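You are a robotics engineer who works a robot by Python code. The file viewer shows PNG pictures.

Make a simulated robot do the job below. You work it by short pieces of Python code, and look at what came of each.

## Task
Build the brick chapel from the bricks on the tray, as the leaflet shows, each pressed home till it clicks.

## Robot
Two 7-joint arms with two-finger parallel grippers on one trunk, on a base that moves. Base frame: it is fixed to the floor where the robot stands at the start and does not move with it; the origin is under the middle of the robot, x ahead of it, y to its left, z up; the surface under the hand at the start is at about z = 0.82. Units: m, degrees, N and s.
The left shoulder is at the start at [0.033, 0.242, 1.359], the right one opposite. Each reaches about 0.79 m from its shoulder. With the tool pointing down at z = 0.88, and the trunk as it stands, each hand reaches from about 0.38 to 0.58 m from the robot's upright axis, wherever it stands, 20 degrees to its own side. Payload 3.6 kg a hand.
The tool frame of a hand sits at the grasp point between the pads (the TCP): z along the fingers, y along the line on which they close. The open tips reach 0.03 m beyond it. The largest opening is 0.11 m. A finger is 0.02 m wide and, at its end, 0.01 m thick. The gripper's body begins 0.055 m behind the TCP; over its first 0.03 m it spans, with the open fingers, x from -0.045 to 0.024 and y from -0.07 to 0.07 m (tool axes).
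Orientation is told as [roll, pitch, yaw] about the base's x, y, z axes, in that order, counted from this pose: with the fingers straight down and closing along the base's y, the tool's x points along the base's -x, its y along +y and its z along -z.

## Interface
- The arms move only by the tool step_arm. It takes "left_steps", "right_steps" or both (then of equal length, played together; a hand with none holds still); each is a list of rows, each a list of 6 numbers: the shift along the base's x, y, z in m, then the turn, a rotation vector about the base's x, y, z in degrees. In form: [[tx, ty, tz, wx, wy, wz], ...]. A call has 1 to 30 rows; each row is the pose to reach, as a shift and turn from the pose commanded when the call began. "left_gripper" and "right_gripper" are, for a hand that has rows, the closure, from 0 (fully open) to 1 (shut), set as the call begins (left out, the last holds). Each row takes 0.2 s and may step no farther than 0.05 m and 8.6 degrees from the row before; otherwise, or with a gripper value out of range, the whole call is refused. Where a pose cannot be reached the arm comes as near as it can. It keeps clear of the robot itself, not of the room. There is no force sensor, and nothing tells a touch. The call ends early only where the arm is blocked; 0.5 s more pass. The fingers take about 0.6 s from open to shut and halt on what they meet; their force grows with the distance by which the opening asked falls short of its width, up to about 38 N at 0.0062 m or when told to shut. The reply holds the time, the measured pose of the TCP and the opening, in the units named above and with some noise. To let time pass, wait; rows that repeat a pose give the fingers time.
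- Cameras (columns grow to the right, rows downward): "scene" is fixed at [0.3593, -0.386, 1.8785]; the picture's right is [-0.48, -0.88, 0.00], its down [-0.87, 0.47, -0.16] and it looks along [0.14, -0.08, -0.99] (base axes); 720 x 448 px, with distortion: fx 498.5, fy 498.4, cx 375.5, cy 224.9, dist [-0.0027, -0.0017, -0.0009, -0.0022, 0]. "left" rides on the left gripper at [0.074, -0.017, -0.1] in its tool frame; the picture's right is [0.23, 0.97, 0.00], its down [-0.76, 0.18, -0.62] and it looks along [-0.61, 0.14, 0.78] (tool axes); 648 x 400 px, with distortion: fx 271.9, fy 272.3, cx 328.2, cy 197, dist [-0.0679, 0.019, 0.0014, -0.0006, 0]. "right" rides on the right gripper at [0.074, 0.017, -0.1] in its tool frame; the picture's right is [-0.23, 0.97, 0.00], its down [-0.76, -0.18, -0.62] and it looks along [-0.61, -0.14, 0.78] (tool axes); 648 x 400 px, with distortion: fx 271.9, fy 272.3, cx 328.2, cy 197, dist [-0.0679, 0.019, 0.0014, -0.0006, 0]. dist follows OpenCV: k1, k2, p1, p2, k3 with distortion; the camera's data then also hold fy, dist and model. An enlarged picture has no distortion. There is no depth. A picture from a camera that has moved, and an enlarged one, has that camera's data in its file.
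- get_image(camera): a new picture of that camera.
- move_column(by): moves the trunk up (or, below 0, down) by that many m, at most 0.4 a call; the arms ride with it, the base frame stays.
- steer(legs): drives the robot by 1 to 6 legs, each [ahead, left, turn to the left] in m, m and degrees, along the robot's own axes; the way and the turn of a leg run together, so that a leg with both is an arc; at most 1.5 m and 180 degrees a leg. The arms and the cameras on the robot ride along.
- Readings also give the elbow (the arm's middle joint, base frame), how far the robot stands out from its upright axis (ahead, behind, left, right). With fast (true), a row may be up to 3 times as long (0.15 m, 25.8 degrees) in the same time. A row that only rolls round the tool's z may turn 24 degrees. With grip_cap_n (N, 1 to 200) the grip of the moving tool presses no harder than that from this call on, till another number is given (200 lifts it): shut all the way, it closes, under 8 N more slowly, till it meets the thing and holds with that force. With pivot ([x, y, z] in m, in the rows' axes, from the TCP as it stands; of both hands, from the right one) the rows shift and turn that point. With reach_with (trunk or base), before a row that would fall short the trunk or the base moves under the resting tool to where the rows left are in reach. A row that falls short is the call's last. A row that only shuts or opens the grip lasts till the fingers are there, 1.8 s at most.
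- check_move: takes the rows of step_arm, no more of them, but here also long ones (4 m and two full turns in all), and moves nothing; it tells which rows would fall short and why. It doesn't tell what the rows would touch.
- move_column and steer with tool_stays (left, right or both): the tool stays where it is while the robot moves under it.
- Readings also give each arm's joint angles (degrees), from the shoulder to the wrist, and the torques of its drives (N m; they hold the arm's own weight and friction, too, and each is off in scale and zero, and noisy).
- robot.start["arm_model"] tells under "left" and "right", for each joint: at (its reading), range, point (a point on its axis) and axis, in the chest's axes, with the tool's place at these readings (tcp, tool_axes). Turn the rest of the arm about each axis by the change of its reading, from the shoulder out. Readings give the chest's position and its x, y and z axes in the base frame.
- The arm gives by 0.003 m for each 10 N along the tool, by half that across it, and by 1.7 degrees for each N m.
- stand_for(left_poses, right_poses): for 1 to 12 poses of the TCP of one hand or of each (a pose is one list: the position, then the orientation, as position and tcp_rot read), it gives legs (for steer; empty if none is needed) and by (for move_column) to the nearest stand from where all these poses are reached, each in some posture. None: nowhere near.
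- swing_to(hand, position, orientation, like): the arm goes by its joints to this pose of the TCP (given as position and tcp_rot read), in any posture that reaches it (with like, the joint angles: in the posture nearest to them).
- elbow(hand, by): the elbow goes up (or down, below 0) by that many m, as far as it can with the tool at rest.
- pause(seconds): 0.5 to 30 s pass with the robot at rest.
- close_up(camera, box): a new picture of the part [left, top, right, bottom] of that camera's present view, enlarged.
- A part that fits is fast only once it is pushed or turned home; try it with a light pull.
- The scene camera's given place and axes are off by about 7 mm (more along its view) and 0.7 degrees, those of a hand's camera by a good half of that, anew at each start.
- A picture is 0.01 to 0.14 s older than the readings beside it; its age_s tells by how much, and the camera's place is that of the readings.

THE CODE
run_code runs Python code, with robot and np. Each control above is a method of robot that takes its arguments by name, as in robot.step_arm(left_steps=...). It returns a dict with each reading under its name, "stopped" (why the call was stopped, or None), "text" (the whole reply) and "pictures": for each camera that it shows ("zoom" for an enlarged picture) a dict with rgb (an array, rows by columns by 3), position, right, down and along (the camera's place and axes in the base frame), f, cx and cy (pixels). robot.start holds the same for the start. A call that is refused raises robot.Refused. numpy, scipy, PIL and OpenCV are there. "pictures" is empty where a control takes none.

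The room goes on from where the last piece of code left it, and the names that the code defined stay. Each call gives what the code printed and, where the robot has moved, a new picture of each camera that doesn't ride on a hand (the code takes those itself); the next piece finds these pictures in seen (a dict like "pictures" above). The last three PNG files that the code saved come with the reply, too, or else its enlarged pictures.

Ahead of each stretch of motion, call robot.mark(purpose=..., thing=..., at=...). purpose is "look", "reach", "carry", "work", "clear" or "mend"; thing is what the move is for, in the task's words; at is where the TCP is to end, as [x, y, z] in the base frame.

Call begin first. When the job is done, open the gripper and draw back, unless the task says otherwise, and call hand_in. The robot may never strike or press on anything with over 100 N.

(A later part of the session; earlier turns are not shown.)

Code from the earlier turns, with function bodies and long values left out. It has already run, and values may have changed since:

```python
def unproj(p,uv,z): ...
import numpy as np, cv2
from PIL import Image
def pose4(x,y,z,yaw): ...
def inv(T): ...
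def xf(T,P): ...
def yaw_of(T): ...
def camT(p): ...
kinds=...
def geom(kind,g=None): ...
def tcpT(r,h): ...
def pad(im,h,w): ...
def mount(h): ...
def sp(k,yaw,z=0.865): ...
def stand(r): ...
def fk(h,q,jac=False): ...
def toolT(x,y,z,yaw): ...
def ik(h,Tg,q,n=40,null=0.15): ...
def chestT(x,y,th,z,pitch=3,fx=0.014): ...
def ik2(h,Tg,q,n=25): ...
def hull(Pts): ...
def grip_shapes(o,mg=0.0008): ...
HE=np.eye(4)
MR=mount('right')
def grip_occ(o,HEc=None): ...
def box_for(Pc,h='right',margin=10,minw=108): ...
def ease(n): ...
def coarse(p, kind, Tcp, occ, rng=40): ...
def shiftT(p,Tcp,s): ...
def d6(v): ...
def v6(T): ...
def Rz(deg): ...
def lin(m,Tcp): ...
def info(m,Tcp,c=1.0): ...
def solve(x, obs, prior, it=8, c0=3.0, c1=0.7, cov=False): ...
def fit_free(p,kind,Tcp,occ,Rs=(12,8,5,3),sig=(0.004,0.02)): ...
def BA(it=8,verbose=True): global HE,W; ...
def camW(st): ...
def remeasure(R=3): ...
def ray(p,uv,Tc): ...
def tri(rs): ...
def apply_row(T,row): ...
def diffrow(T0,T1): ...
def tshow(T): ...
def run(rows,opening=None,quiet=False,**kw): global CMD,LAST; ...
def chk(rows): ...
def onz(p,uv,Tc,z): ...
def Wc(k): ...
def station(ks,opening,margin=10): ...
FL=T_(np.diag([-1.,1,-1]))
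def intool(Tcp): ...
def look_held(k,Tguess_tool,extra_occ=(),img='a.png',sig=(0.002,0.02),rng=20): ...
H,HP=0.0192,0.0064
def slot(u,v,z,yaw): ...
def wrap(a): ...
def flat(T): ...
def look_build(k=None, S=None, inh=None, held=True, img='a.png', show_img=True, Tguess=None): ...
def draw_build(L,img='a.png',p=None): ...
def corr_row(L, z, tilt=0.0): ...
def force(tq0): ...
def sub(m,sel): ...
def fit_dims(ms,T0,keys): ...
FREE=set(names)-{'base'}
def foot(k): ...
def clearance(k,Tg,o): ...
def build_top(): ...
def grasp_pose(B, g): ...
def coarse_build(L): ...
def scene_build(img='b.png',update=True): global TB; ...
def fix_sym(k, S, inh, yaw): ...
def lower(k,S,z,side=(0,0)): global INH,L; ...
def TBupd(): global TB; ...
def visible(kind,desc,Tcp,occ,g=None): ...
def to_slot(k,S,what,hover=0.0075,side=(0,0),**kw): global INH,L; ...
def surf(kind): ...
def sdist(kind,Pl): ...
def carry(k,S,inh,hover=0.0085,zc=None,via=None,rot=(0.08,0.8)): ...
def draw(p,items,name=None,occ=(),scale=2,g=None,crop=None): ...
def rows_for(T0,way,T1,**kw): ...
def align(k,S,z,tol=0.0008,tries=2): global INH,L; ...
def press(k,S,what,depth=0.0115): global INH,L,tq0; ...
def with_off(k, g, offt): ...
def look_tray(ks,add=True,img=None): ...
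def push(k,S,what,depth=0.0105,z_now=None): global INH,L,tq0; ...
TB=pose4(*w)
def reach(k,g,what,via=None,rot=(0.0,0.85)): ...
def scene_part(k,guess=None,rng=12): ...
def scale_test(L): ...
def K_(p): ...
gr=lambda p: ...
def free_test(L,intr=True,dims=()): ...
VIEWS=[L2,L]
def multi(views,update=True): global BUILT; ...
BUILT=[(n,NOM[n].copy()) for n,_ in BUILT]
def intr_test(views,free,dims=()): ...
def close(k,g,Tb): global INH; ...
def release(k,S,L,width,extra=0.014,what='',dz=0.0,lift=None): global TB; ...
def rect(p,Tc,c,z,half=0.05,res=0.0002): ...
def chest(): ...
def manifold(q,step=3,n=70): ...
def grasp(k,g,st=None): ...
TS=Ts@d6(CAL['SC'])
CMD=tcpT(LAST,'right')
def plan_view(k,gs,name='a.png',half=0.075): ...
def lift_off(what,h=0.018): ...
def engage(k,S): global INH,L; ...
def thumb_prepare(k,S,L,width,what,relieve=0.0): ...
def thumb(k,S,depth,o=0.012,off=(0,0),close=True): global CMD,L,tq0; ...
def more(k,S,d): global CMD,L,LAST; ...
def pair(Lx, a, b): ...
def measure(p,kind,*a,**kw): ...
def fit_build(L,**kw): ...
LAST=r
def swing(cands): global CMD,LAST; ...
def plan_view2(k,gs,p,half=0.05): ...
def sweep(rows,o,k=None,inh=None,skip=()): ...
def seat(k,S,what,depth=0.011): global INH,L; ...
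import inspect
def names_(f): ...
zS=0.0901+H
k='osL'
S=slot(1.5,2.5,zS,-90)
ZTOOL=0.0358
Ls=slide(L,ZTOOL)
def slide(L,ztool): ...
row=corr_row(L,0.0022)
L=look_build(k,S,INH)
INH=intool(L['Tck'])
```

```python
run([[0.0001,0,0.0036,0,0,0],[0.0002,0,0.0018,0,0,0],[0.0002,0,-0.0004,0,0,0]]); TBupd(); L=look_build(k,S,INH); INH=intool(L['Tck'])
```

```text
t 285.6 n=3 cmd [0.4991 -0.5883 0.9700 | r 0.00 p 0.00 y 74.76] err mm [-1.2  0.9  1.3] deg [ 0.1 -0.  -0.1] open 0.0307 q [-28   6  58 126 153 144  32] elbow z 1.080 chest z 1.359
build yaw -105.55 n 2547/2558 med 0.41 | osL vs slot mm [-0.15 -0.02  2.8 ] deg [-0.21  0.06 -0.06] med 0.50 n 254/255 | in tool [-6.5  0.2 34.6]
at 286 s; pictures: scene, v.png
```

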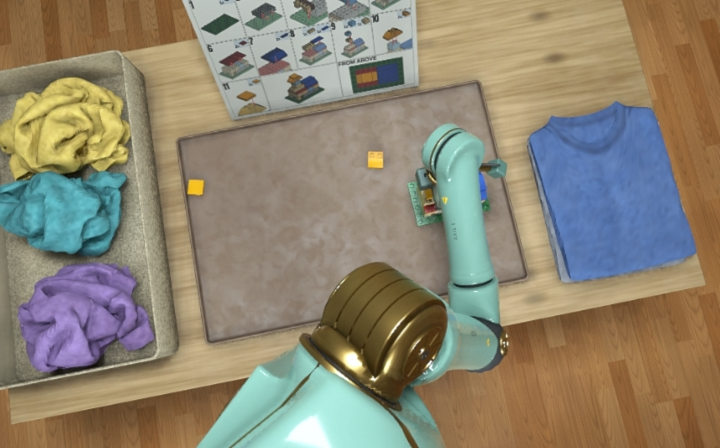

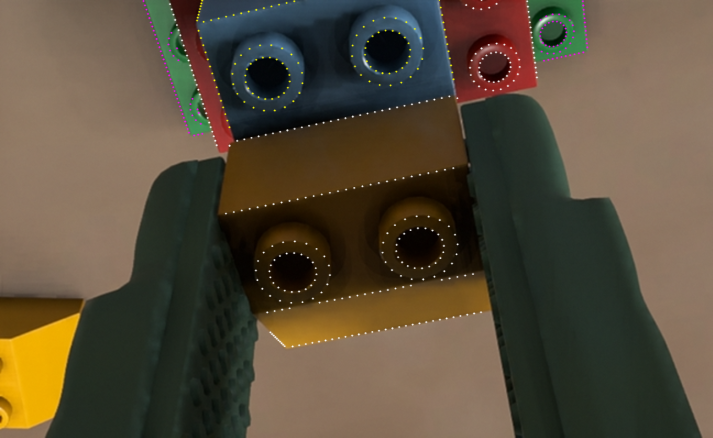

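```python
L=push(k,S,'orange 2x2 slope',0.0055)
```

```text
t 286.6 n=4 cmd [0.4991 -0.5883 0.9620 | r 0.00 p 0.00 y 74.76] err mm [-1.2 -0.2  5. ] deg [ 0.1 -0.1 -0.1] open 0.0307 q [-27   5  59 125 153 143  31] elbow z 1.082 chest z 1.360
force [  3.    1.2 -14.8]
build yaw -105.52 n 2510/2518 med 0.40 | osL vs slot mm [-0.85  0.16 -1.15] deg [-0.24  0.25 -0.02] med 0.57 n 209/209 | in tool [-7.2 -0.  35.6]
at 287 s; pictures: scene, v.png
```

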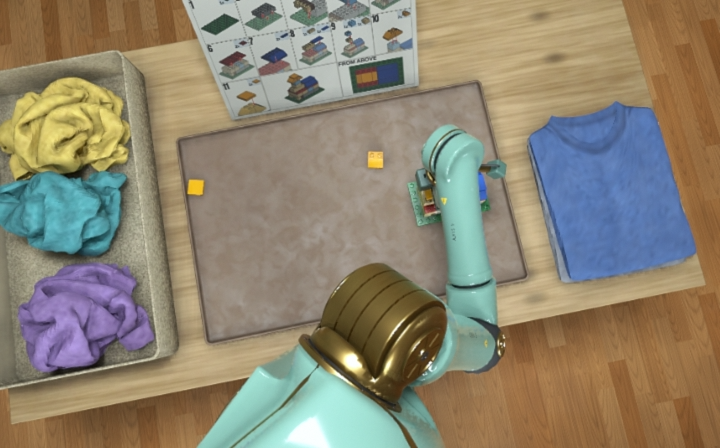

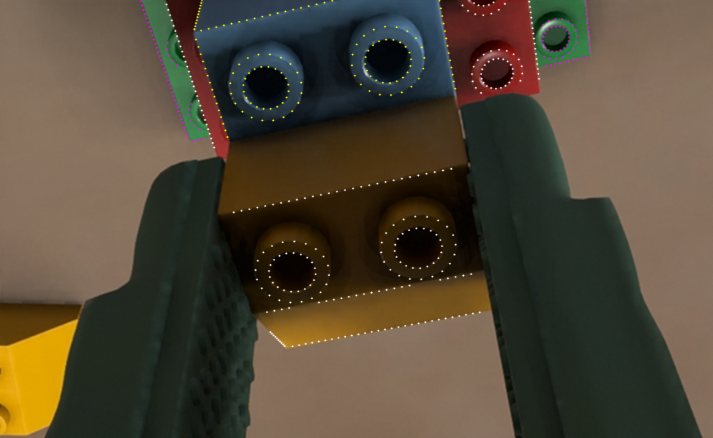

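```python
L2=release(k,S,L,0.0315,0.016,'orange 2x2 slope')
```

```text
build yaw -105.54 n 3017/3017 med 0.38 | osL vs slot mm [-0.92  0.23 -1.72] deg [-0.18  0.08  0.27] med 0.45 n 345/347 | in tool [-7.1  0.5 70.8]
Traceback (most recent call last):
  File "code142", line 1, in <module>
    L2=release(k,S,L,0.0315,0.016,'orange 2x2 slope')
  File "code75", line 12, in release
    assert L2['good'] and abs(L2['e'][2]-dz)<0.0014
           ^^^^^^^^^^^^^^^^^^^^^^^^^^^^^^^^^^^^^^^^
AssertionError
at 289 s; pictures: scene, v.png
```

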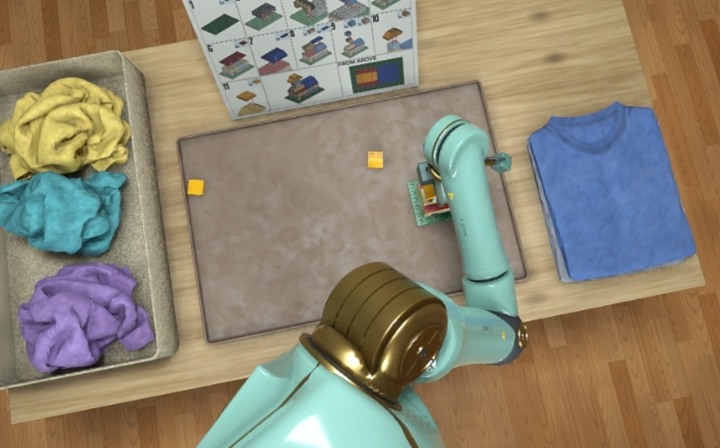

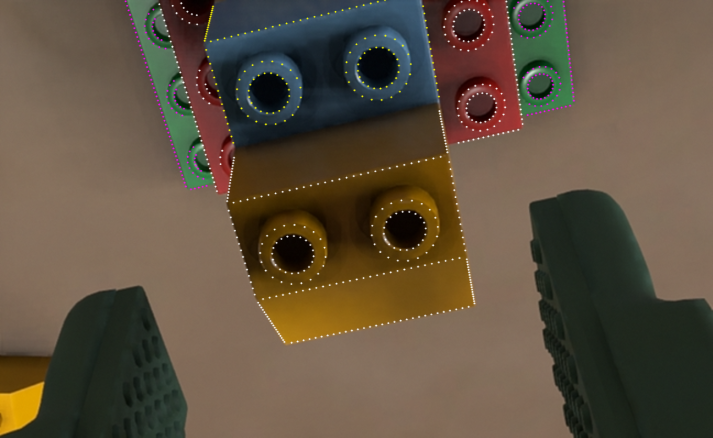

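```python
print([b_[0] for b_ in BUILT][-3:], FREE)
k='osR'; g=dict(ax='L',yaw=-30,tip=0.006,o=0.048,off=(0,0.004))
st=reach(k,g,'second orange 2x2 slope')
```

```text
['tan22', 'lbR', 'osL'] {'otile', 'osR'}
clearance {'base': 66.5, 'rim(outer)': 115.1, 'otile': 334.8}
sweep [(10.6, 'osR'), (10.3, 'osR')]
t 292.6 n=18 cmd [0.6360 -0.5299 0.8849 | r 0.00 p 0.00 y -29.96] err mm [ 1.1 -0.9  0.3] deg [ 0.1 -0.  -0. ] open 0.0475 q [ 12  -3  61  98 127 125 130] elbow z 1.054 chest z 1.360
osR med 0.44 found 1.00 off expected mm [ 0.5 -1.3  1.9] yaw 0.01
at 293 s; pictures: scene, 1245_zoom.png
```

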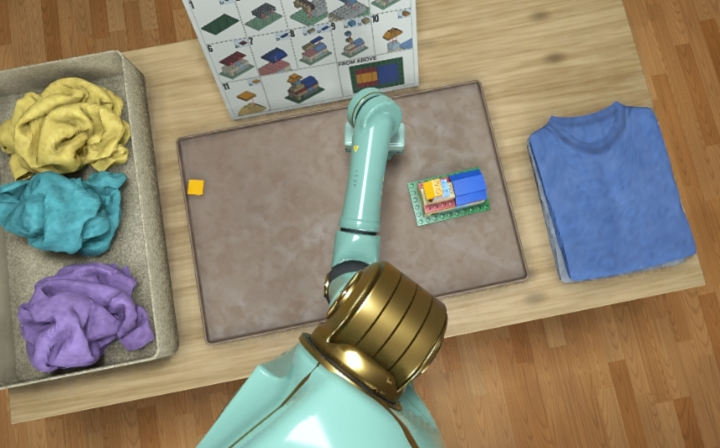

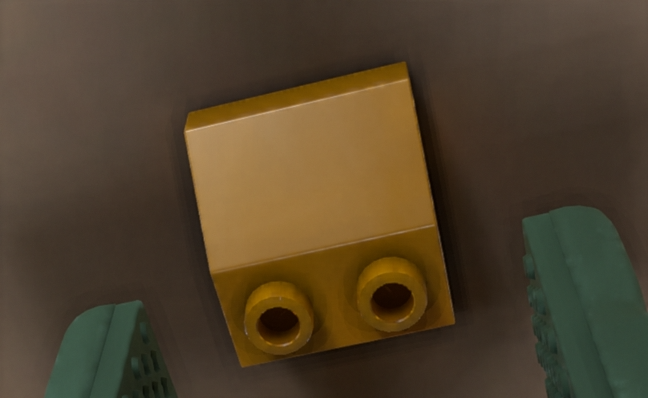

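```python
_=scene_build(None)
Tb=grasp(k,g,st); close(k,g,Tb)
print(np.round(INH,4))
```

```text
scene: plate [0.4875 -0.6279 0.8246 | r 0.00 p 0.00 y -105.58] med [np.float64(0.57), np.float64(0.26), np.float64(0.46), np.float64(0.14), np.float64(0.46), np.float64(0.33), np.float64(0.64), np.float64(0.58), np.float64(0.37), np.float64(0.13), np.float64(0.14), np.float64(0.28), np.float64(0.39)]
go [ -2.6  -0.3 -24. ] [0.   0.   0.06]
osR med 0.45 found 1.00 off expected mm [0.9 0.3 0. ] yaw -0.13
before closing [-0.0024 0.0010 -0.0361 | r -0.53 p -0.34 y -90.14] tips above bottom 6.1
trim [-1.6  1.   0.1]
t 295.3 n=1 cmd [0.6353 -0.5301 0.8608 | r 0.00 p 0.00 y -30.04] err mm [ 0.7 -1.4 -0.2] deg [-0.  -0.1  0.1] open 0.0304 q [ 12  -4  62  94 130 117 133] elbow z 1.052 chest z 1.360
held osR shift [-1 -2] med 0.18 found 0.99 [-0.0044 -0.0000 -0.0361 | r -1.28 p -0.29 y -90.19]
tips above bottom 6.1
[[ 0.0033 -0.9997 -0.0224  0.0044]
 [-1.     -0.0034  0.005  -0.    ]
 [-0.0051  0.0224 -0.9997  0.0361]
 [ 0.      0.      0.      1.    ]]
at 295 s; pictures: scene, 1247_zoom.png, 1251_zoom.png, 1255_zoom.png
```

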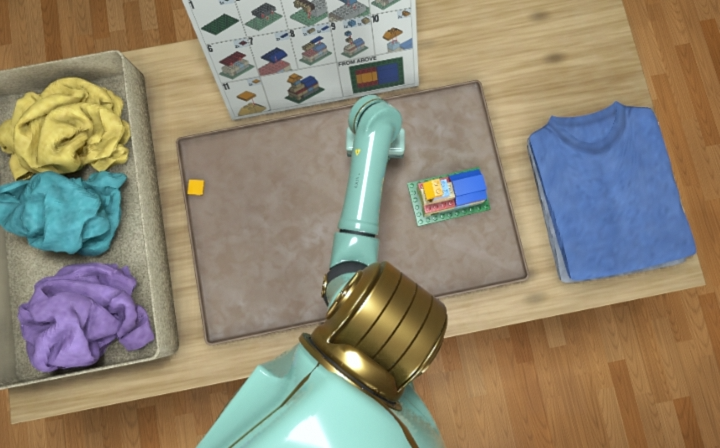

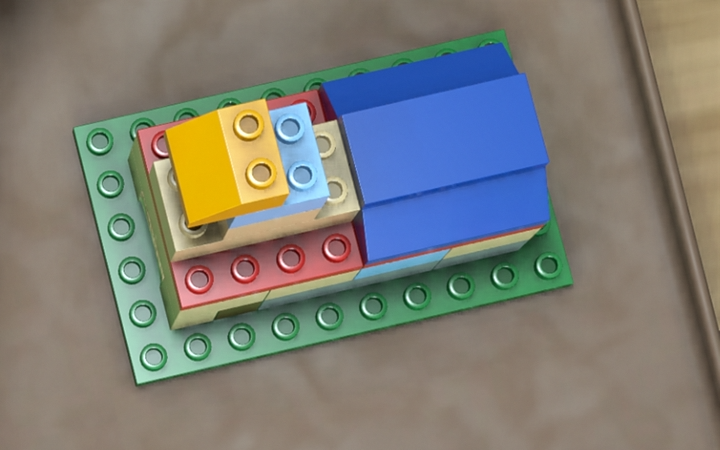

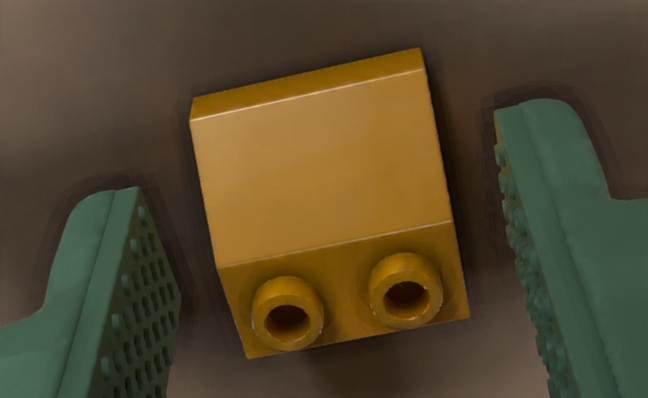

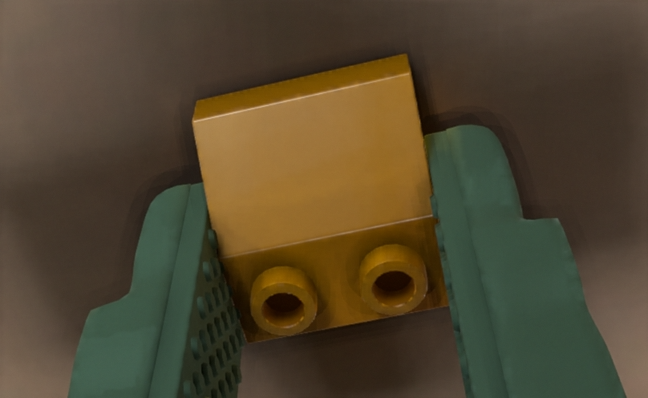

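```python
S=slot(3.5,2.5,zS,90)
print(yaw_of(TB@S@inv(INH)@FL))
L=to_slot(k,S,'second orange 2x2 slope',hover=0.0085,side=(0.0035,0))
```

```text
74.60579220289648
sweep (3.7, 'osL', 16.8, 19)
t 299.4 n=19 cmd [0.4923 -0.6129 0.9786 | r 0.00 p 0.00 y 74.61] err mm [-1.4  2.3 -0. ] deg [0.  0.  0.1] open 0.0304 q [-29   7  62 124 156 143  29] elbow z 1.090 chest z 1.361
build yaw -105.44 n 2362/2362 med 0.54 | osR vs slot mm [ 3.71 -0.3   8.86] deg [-0.28 -0.38  0.22] med 0.39 n 279/279 | in tool [ 4.5  0.2 35.6]
at 299 s; pictures: scene, v.png
```

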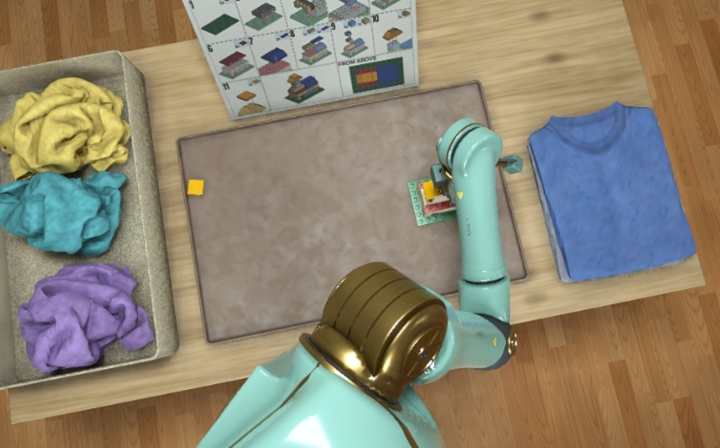

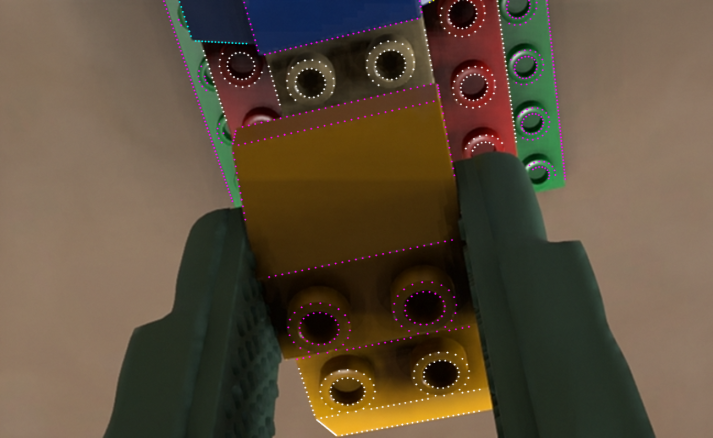

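```python
INH=intool(L['Tck'])
Lx=dict(L); Lx['e']=L['e'].copy(); Lx['e'][0]-=0.0003
row=corr_row(Lx,0.0052); row[5]=0; print(row)
run([row*[0.6,0.6,0.2,0,0,0],row*[1,1,0.55,1,1,1],row]); TBupd(); L=look_build(k,S,INH); INH=intool(L['Tck'])
```

```text
[ 0.0011  0.003  -0.0033  0.      0.      0.    ]
t 300.3 n=3 cmd [0.4934 -0.6099 0.9753 | r 0.00 p 0.00 y 74.61] err mm [-0.4  0.9 -1.6] deg [0.  0.  0.1] open 0.0304 q [-28   6  62 124 156 143  30] elbow z 1.088 chest z 1.361
build yaw -105.47 n 2357/2358 med 0.53 | osR vs slot mm [ 0.42 -0.19  4.35] deg [-0.2  -0.33  0.05] med 0.40 n 279/279 | in tool [ 4.4  0.1 35.8]
at 300 s; pictures: scene, v.png
```

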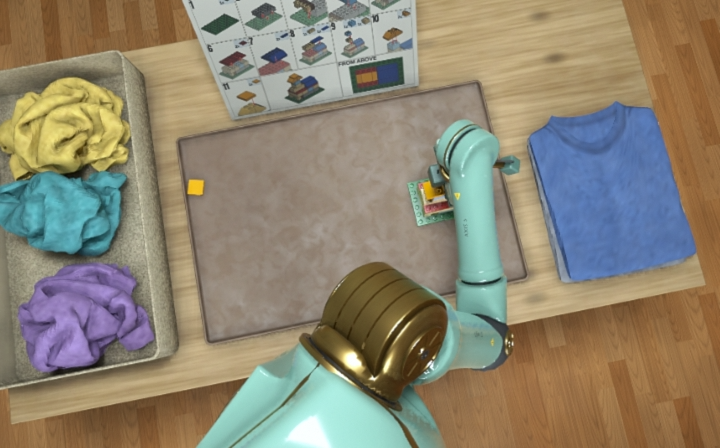

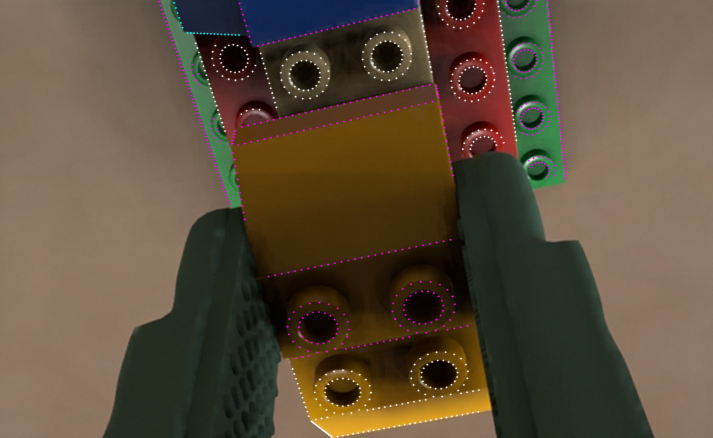

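```python
Rb=Rz(yaw_of(TB)); d_=Rb@np.array([-0.0001,0.0006,-0.0042]); row=np.r_[d_,0,0,0]
run([row*[0.6,0.6,0.5,0,0,0],row]); TBupd(); L=look_build(k,S,INH); INH=intool(L['Tck'])
```

```text
t 300.9 n=2 cmd [0.4940 -0.6100 0.9711 | r 0.00 p 0.00 y 74.61] err mm [-0.1  0.1  2.3] deg [0.  0.1 0.1] open 0.0304 q [-28   7  62 123 156 142  29] elbow z 1.086 chest z 1.361
build yaw -105.50 n 2323/2325 med 0.56 | osR vs slot mm [1.07 0.13 3.87] deg [-0.22 -0.31  0.08] med 0.39 n 279/279 | in tool [ 4.4  0.1 35.7]
at 301 s; pictures: scene, v.png
```

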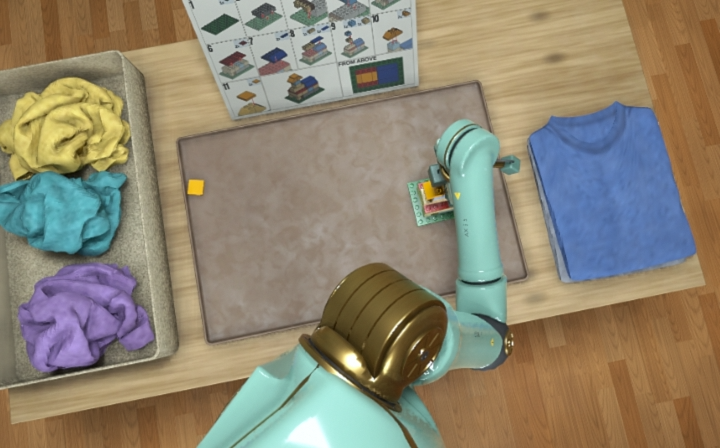

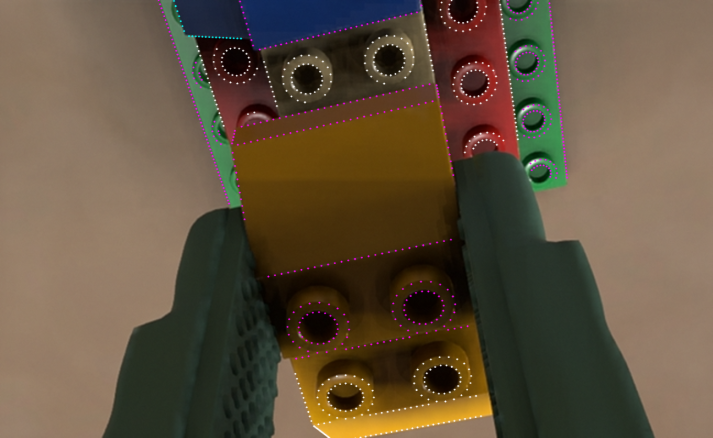

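```python
row=corr_row(L,L['e'][2]); row[3:]=0; print(row)
run([np.r_[row[:2]*0.3,0.0028,0,0,0],np.r_[row[:2]*1.05,0.0024,0,0,0],np.r_[row[:2]*1.05,0,0,0,0]]); TBupd(); L=look_build(k,S,INH); INH=intool(L['Tck'])
```

```text
[0.0001 0.0009 0.     0.     0.     0.    ]
t 301.7 n=3 cmd [0.4941 -0.6091 0.9711 | r 0.00 p 0.00 y 74.61] err mm [-0.9 -1.2  1.4] deg [-0.1  0.   0.1] open 0.0304 q [-28   7  62 123 155 142  29] elbow z 1.086 chest z 1.361
build yaw -105.45 n 2343/2344 med 0.54 | osR vs slot mm [0.87 1.46 3.86] deg [-0.28 -0.39  0.14] med 0.48 n 277/279 | in tool [ 4.4  0.1 35.7]
at 302 s; pictures: scene, v.png
```

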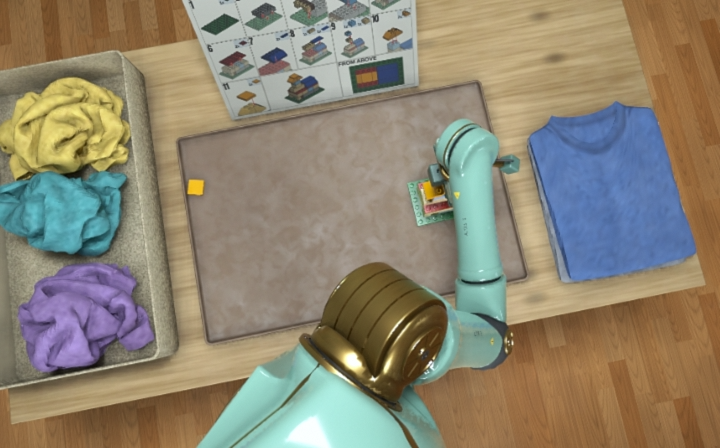

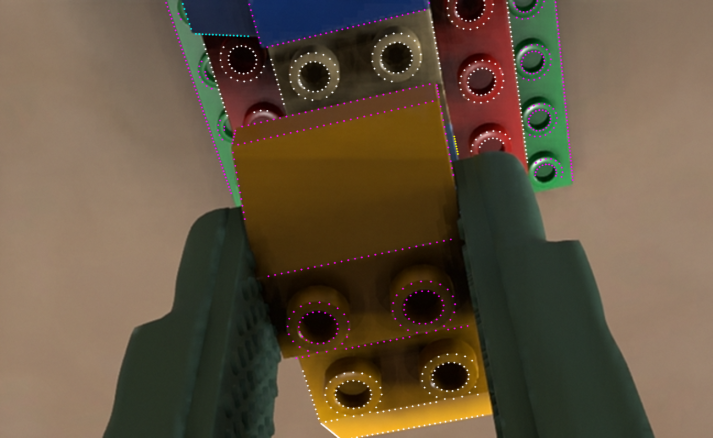

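```python
robot.mark(purpose='mend',thing='second orange 2x2 slope',at=[float(x) for x in CMD[:3,3]])
row=corr_row(L,L['e'][2]); row[3:]=0; print(row)
run([np.r_[row[:2]*0.5,0.0026,0,0,0],np.r_[row[:2]*1.05,0.0022,0,0,0],np.r_[row[:2]*1.05,0,0,0,0]]); TBupd(); L=look_build(k,S,INH); INH=intool(L['Tck'])
```

```text
[-0.0013  0.001   0.      0.      0.      0.    ]
t 302.6 n=3 cmd [0.4928 -0.6080 0.9711 | r 0.00 p 0.00 y 74.61] err mm [-1.3 -0.6  0.9] deg [-0.1 -0.1  0.1] open 0.0304 q [-28   6  62 124 155 142  29] elbow z 1.084 chest z 1.360
build yaw -105.41 n 2338/2340 med 0.54 | osR vs slot mm [-0.42  0.06  2.72] deg [-0.18 -0.38  0.  ] med 0.38 n 279/279 | in tool [ 4.4  0.1 35.7]
at 303 s; pictures: scene, v.png
```

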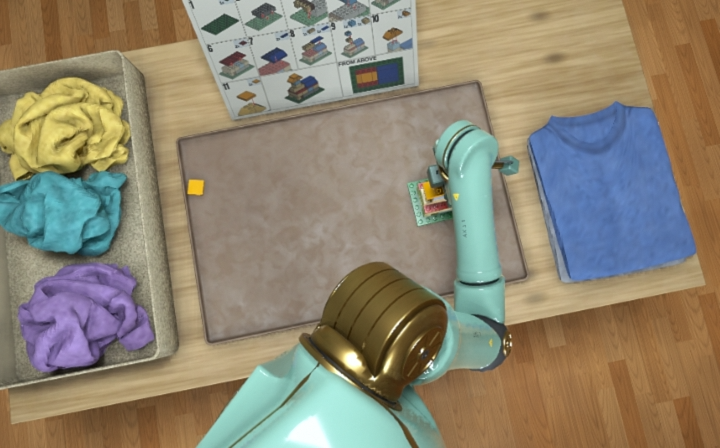

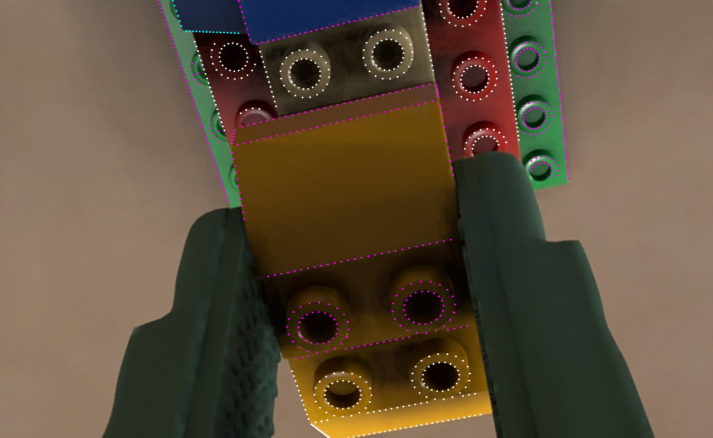

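```python
L=push(k,S,'second orange 2x2 slope',0.006)
```

```text
t 303.7 n=4 cmd [0.4928 -0.6080 0.9627 | r 0.00 p 0.00 y 74.61] err mm [ 0.  -0.4  5.2] deg [-0.2 -0.3 -0. ] open 0.0304 q [-26   5  63 123 152 144  25] elbow z 1.079 chest z 1.359
force [  1.4  -0.5 -14.8]
build yaw -105.30 n 2214/2218 med 0.55 | osR vs slot mm [-0.2  -0.06  0.24] deg [-0.36 -0.27  0.14] med 0.34 n 270/271 | in tool [ 4.6  0.2 35.2]
at 304 s; pictures: scene, v.png
```

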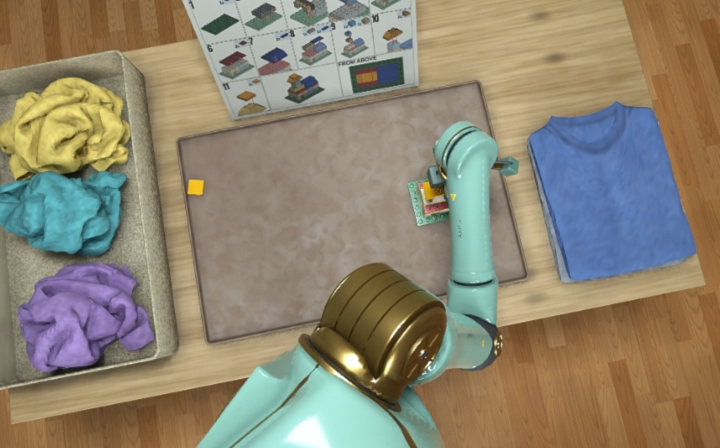

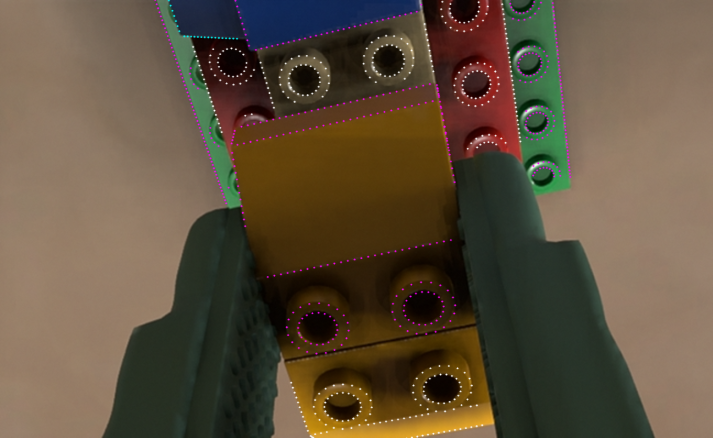

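```python
try:
    L2=release(k,S,L,0.0315,0.016,'second orange 2x2 slope')
except AssertionError as ex: print('assert')
L2=VIEWS[-1]
try: print(pair(L2,'osL','osR'))
except Exception as ex: print(ex)
tshow if False else None
print(CMD[:3,3], LAST['right_joint angles'] if 'right_joint angles' in LAST else [k_ for k_ in LAST if 'right' in k_])
```

```text
build yaw -105.27 n 3087/3090 med 0.41 | osR vs slot mm [-0.7   0.18 -1.61] deg [-0.15 -0.14 -0.05] med 0.24 n 313/315 | in tool [ 3.4  1.  70. ]
assert
osR above osL by -0.20 mm (sd 0.08)
None
[ 0.4928 -0.608   1.0011] [-29.9, 9.3, 63.3, 127.3, 152.3, 152.3, 25.4]
at 306 s; pictures: scene, v.png
```

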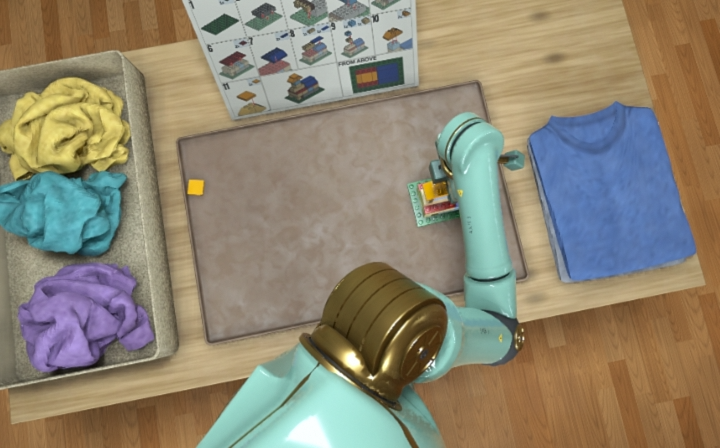

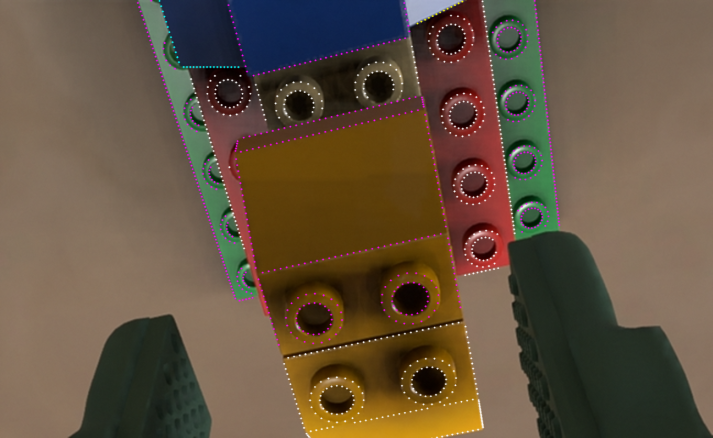

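```python
k='otile'
g=dict(ax='Q',yaw=58,tip=0.0012,o=0.046,off=(0,0)); g2=dict(ax='Q',yaw=-32,tip=0.0012,o=0.046,off=(0,0))
plan_view(k,[g,g2],'a.png')
B_=pose4(*Wc(k))
for g_ in (g,g2):
    Tg_=grasp_pose(B_,g_); print(np.round(Tg_[:3,3],4), yaw_of(Tg_@FL)); 
    print(robot.check_move(right_steps=[list(diffrow(CMD,Tg_))])['text'][:400])
```

```text
otile [   0.7643   -0.1623    0.8246 -121.7046] moved mm [ 0.1 -0.1] deg -0.1 med 0.29 found 0.98
[ 0.7642 -0.1622  0.8558] 58.34560658156317
every row is in reach
[ 0.7642 -0.1622  0.8558] -31.65439341843684
right hand would fall short: row 1 (row 1: the arm would meet the robot's body; short by 0.064 m and 13.0 degrees; another posture of the arm reaches the last pose; with reach_with the robot looks for a place from which the rows are in reach)
at 306 s; pictures: scene, a.png
```

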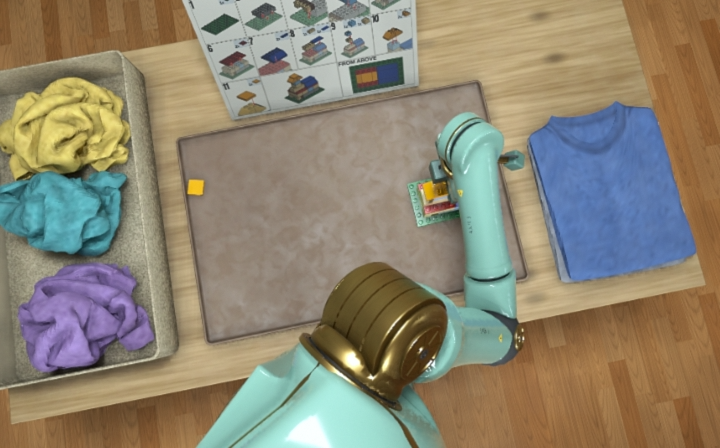

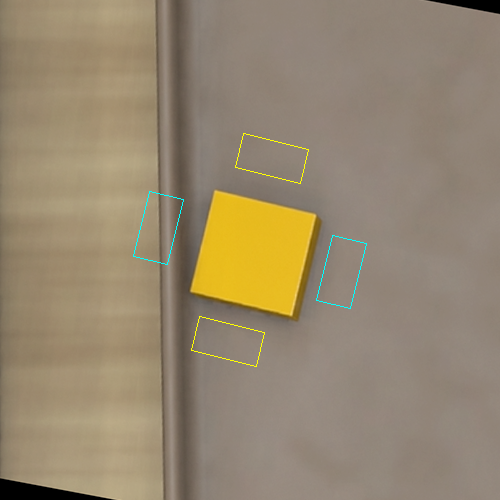

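```python
pl=robot.get_image(camera='left')['pictures']['left']; pr=robot.get_image(camera='right')['pictures']['right']
Image.fromarray(pl['rgb']).resize((1296,800),Image.LANCZOS).save('a.png'); Image.fromarray(pr['rgb']).resize((1296,800),Image.LANCZOS).save('b.png')
zs_=robot.close_up(camera='scene',box=[60,30,300,380])['pictures']['zoom']; Image.fromarray(zs_['rgb']).save('c.png')
print(zs_['rgb'].shape, zs_['f'], zs_['cx'], zs_['cy']); print(pl['position'],pl['along']); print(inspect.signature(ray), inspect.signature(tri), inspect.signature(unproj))
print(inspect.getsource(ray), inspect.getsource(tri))
```

```text
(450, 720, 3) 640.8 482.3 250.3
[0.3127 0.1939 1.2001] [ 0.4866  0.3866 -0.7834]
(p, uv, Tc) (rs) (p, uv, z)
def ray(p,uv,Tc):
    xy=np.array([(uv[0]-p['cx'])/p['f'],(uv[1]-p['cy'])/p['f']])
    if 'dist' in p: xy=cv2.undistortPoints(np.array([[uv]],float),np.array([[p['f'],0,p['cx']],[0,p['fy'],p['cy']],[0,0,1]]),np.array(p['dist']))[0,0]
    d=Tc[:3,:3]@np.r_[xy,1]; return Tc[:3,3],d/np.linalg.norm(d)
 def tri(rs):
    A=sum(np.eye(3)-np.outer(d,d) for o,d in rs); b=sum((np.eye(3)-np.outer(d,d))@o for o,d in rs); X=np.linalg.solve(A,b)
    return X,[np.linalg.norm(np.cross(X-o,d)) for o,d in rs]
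at 306 s; pictures: a.png, b.png, c.png
```

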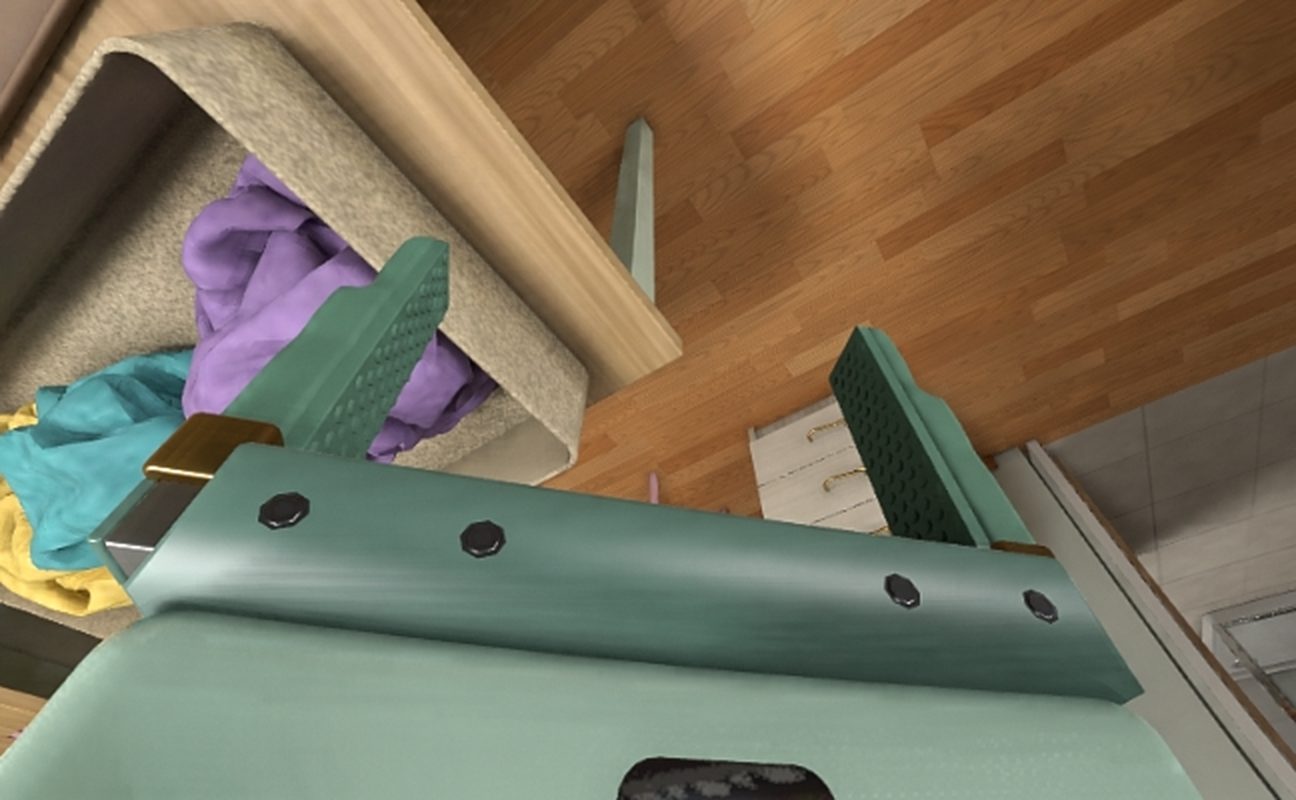

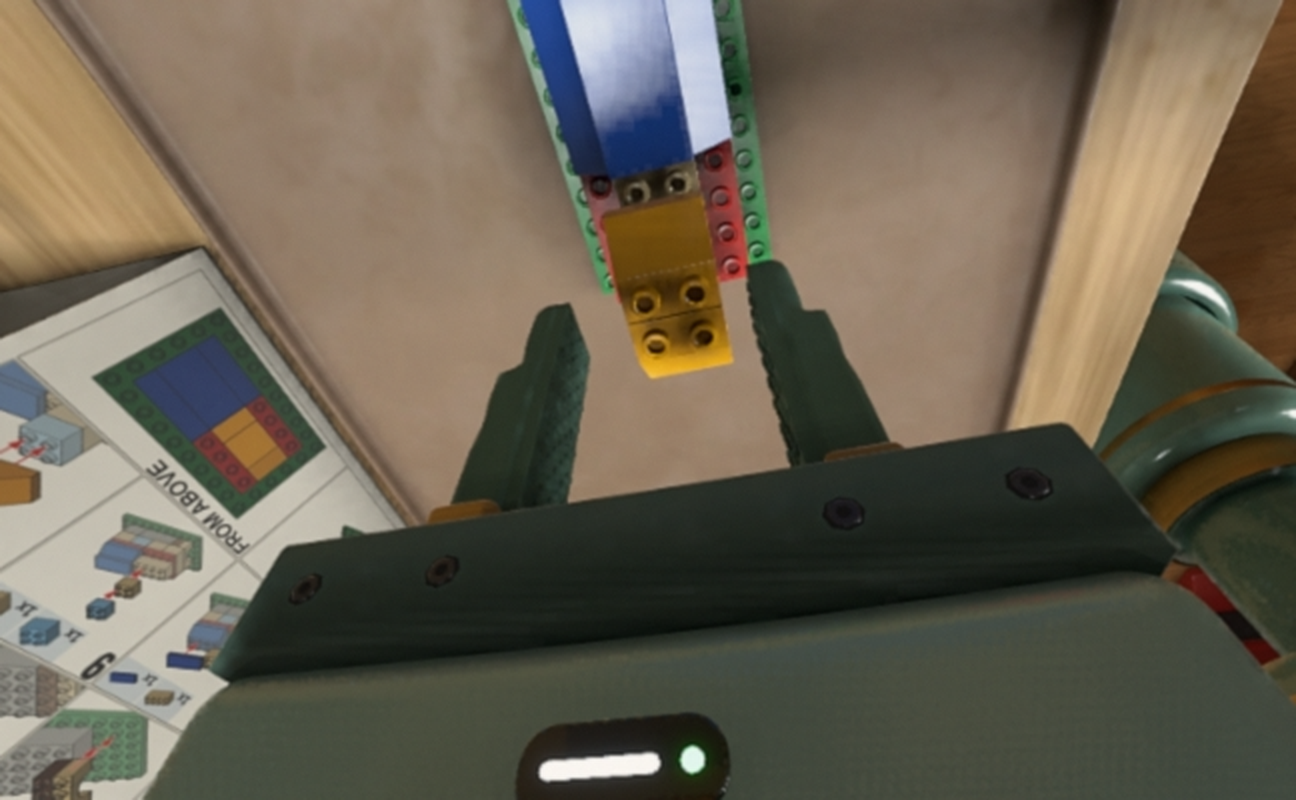

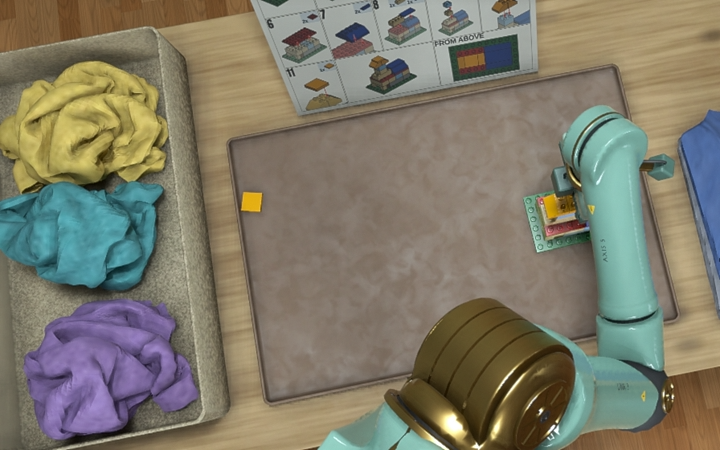

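```python
Tl_=camT(pl); Tsc=TS if TS.shape==(4,4) else camT(zs_)
def plane(p,Tc,a,b):
    o,d1=ray(p,a,Tc); o,d2=ray(p,b,Tc); n=np.cross(d1,d2); n/=np.linalg.norm(n); return n,n@o
nL,dL=plane(pl,Tl_,(0.5,99),(50,27))
pts_=[]
for uv_ in [(158,45),(178,200),(201,395)]:
    o,d=ray(zs_,uv_,Tsc); t_=(dL-nL@o)/(nL@d); pts_.append(o+t_*d); print('rim',np.round(o+t_*d,3))
for uv_ in [(186,65),(205,200),(229,400)]:
    o,d=ray(zs_,uv_,Tsc); t_=(0.821-o[2])/d[2]; print('foot',np.round(o+t_*d,3))
a_,b_=pts_[0],pts_[2]; dirn=(b_-a_)[:2]; dirn/=np.linalg.norm(dirn); nrm=np.array([dirn[1],-dirn[0]]); 
if nrm@(a_[:2]-Wc(k)[:2])<0: nrm=-nrm
print('normal',nrm,'dist tile->rim',nrm@(a_[:2]-Wc(k)[:2]))
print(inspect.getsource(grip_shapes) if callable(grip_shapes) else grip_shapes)
```

```text
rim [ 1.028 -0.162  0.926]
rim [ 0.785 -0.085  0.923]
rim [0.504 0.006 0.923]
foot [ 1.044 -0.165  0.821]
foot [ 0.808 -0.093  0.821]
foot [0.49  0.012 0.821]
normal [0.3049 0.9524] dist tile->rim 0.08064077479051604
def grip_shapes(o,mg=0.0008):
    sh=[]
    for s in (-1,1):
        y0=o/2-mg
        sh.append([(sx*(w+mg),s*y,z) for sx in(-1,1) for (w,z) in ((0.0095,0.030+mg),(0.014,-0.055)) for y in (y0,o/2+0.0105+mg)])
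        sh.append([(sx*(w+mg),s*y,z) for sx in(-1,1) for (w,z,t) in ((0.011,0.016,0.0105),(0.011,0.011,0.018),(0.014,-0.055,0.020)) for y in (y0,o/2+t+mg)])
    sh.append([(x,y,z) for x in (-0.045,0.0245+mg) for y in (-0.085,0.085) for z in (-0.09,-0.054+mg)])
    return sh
at 306 s; pictures: none, as the robot has not moved
```

```python
B_=pose4(*Wc(k)); offl=B_[:2,:2].T@(-0.002*np.array([np.cos(np.radians(58.3)),np.sin(np.radians(58.3))]))
g=dict(ax='Q',yaw=58,tip=0.0012,o=0.045,off=tuple(np.round(offl,4)),tolz=0.0005,tolx=0.0015,toly=0.003)
print(g, grasp_pose(B_,g)[:3,3])
plan_view(k,[g],'a.png',half=0.05)
```

```text
{'ax': 'Q', 'yaw': 58, 'tip': 0.0012, 'o': 0.045, 'off': (np.float64(0.002), np.float64(-0.0)), 'tolz': 0.0005, 'tolx': 0.0015, 'toly': 0.003} [ 0.7632 -0.1639  0.8558]
otile [   0.7643   -0.1623    0.8246 -121.712 ] moved mm [ 0.1 -0.1] deg -0.1 med 0.29 found 0.98
at 306 s; pictures: a.png
```

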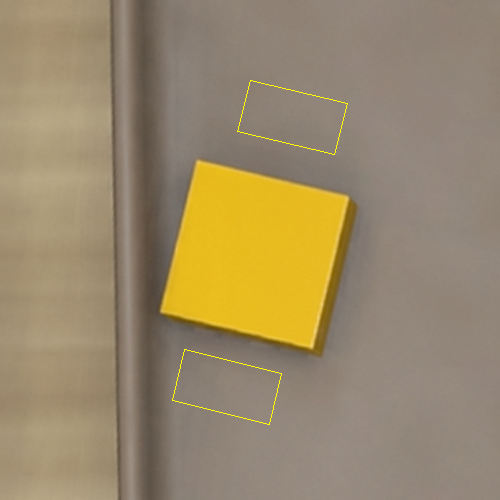

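```python
st=reach(k,g,'orange 2x2 tile')
_=scene_build(None)
```

```text
clearance {'rim(outer)': 11.0, 'base': 452.3}
sweep [(7.0, 'otile'), (7.9, 'otile')]
t 309.9 n=18 cmd [0.7642 -0.1634 0.8680 | r 0.00 p 0.00 y 58.35] err mm [ 0.5 -0.3 -0.6] deg [-0.2  0.1  0.1] open 0.0452 q [ 36  -7  12  52 136 101 111] elbow z 1.121 chest z 1.359
otile med 0.15 found 1.00 off expected mm [-0.6  0.3  0.4] yaw -0.01
scene: plate [0.4867 -0.6272 0.8246 | r 0.00 p 0.00 y -105.28] med [np.float64(0.57), np.float64(0.45), np.float64(0.43), np.float64(0.07), np.float64(0.43), np.float64(0.35), np.float64(0.62), np.float64(0.65), np.float64(0.32), np.float64(0.15), np.float64(0.19), np.float64(0.17), np.float64(0.52), np.float64(0.39)]
at 310 s; pictures: scene, 1312_zoom.png, 1313_zoom.png
```

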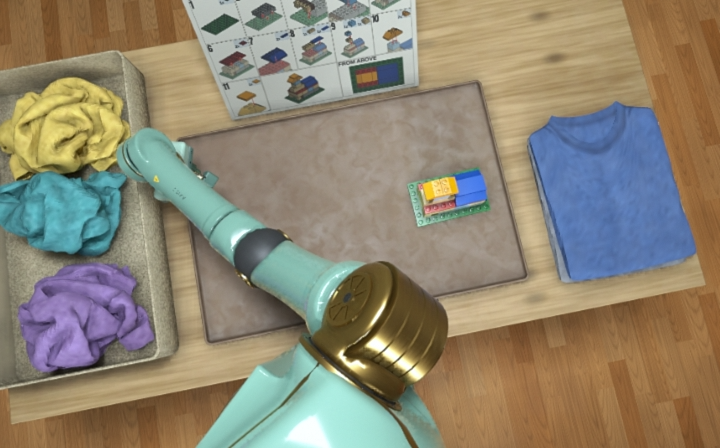

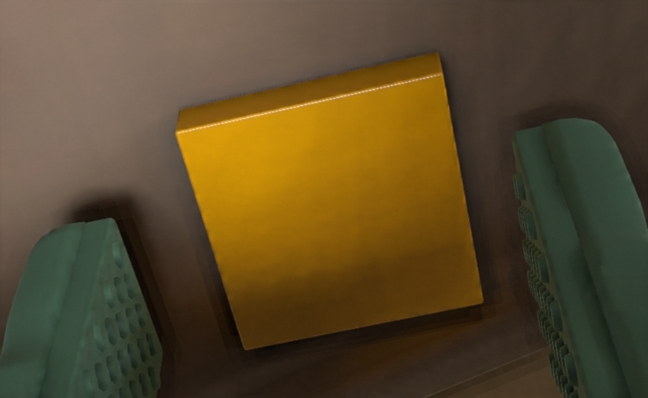

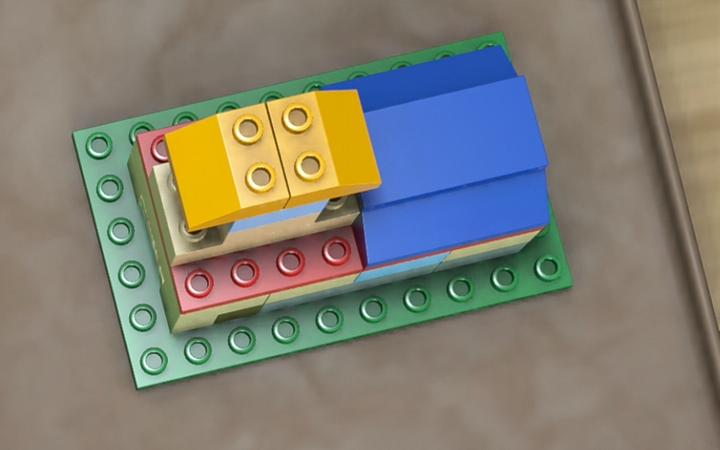

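```python
Tb=grasp(k,g,st)
print(tcpT(LAST,'right')[:3,3], CMD[:3,3])
```

```text
go [ -1.9  -0.8 -12.1] [ 0.    0.   -0.08]
otile med 0.17 found 1.00 off expected mm [-0.5  0.1 -0.2] yaw 0.03
before closing [0.0024 -0.0007 -0.0308 | r 0.27 p -0.07 y 179.89] tips above bottom 0.8
[ 0.7619 -0.1638  0.8552] [ 0.7623 -0.1642  0.856 ]
at 311 s; pictures: scene, 1318_zoom.png
```

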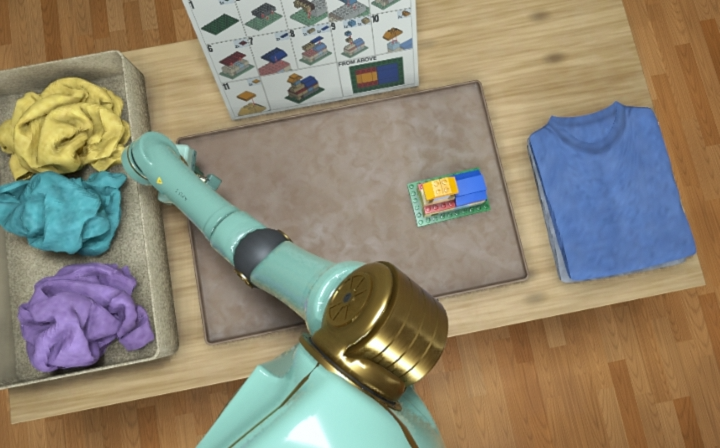

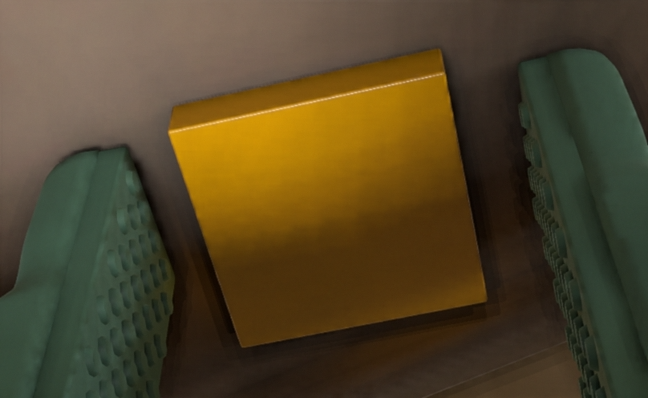

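```python
close(k,g,Tb); print(np.round(INH,4))
zT=zS+H
S=fix_sym(k,slot(2.5,2.5,zT,0),INH,74); print(S, yaw_of(TB@S@inv(INH)@FL), (TB@S@inv(INH))[:3,3], build_top())
```

```text
t 311.8 n=1 cmd [0.7623 -0.1642 0.8560 | r 0.00 p 0.00 y 58.26] err mm [ 0.   0.5 -0.9] deg [-0.2  0.1  0.1] open 0.0308 q [ 36  -7  13  49 137  98 112] elbow z 1.120 chest z 1.359
held otile shift [0 7] med 0.12 found 1.00 [0.0026 -0.0002 -0.0294 | r 3.29 p 0.41 y 179.71]
tips above bottom -0.6
[[ 1.      0.0055  0.0069 -0.0026]
 [ 0.0051 -0.9983  0.0574 -0.0002]
 [ 0.0072 -0.0574 -0.9983  0.0294]
 [ 0.      0.      0.      1.    ]]
[[ 1.      0.      0.     -0.032 ]
 [ 0.      1.      0.      0.    ]
 [ 0.      0.      1.      0.1285]
 [ 0.      0.      0.      1.    ]] 75.03506326980114 [ 0.4959 -0.5991  0.9825] 0.9576436837083502
at 312 s; pictures: scene, 1322_zoom.png
```

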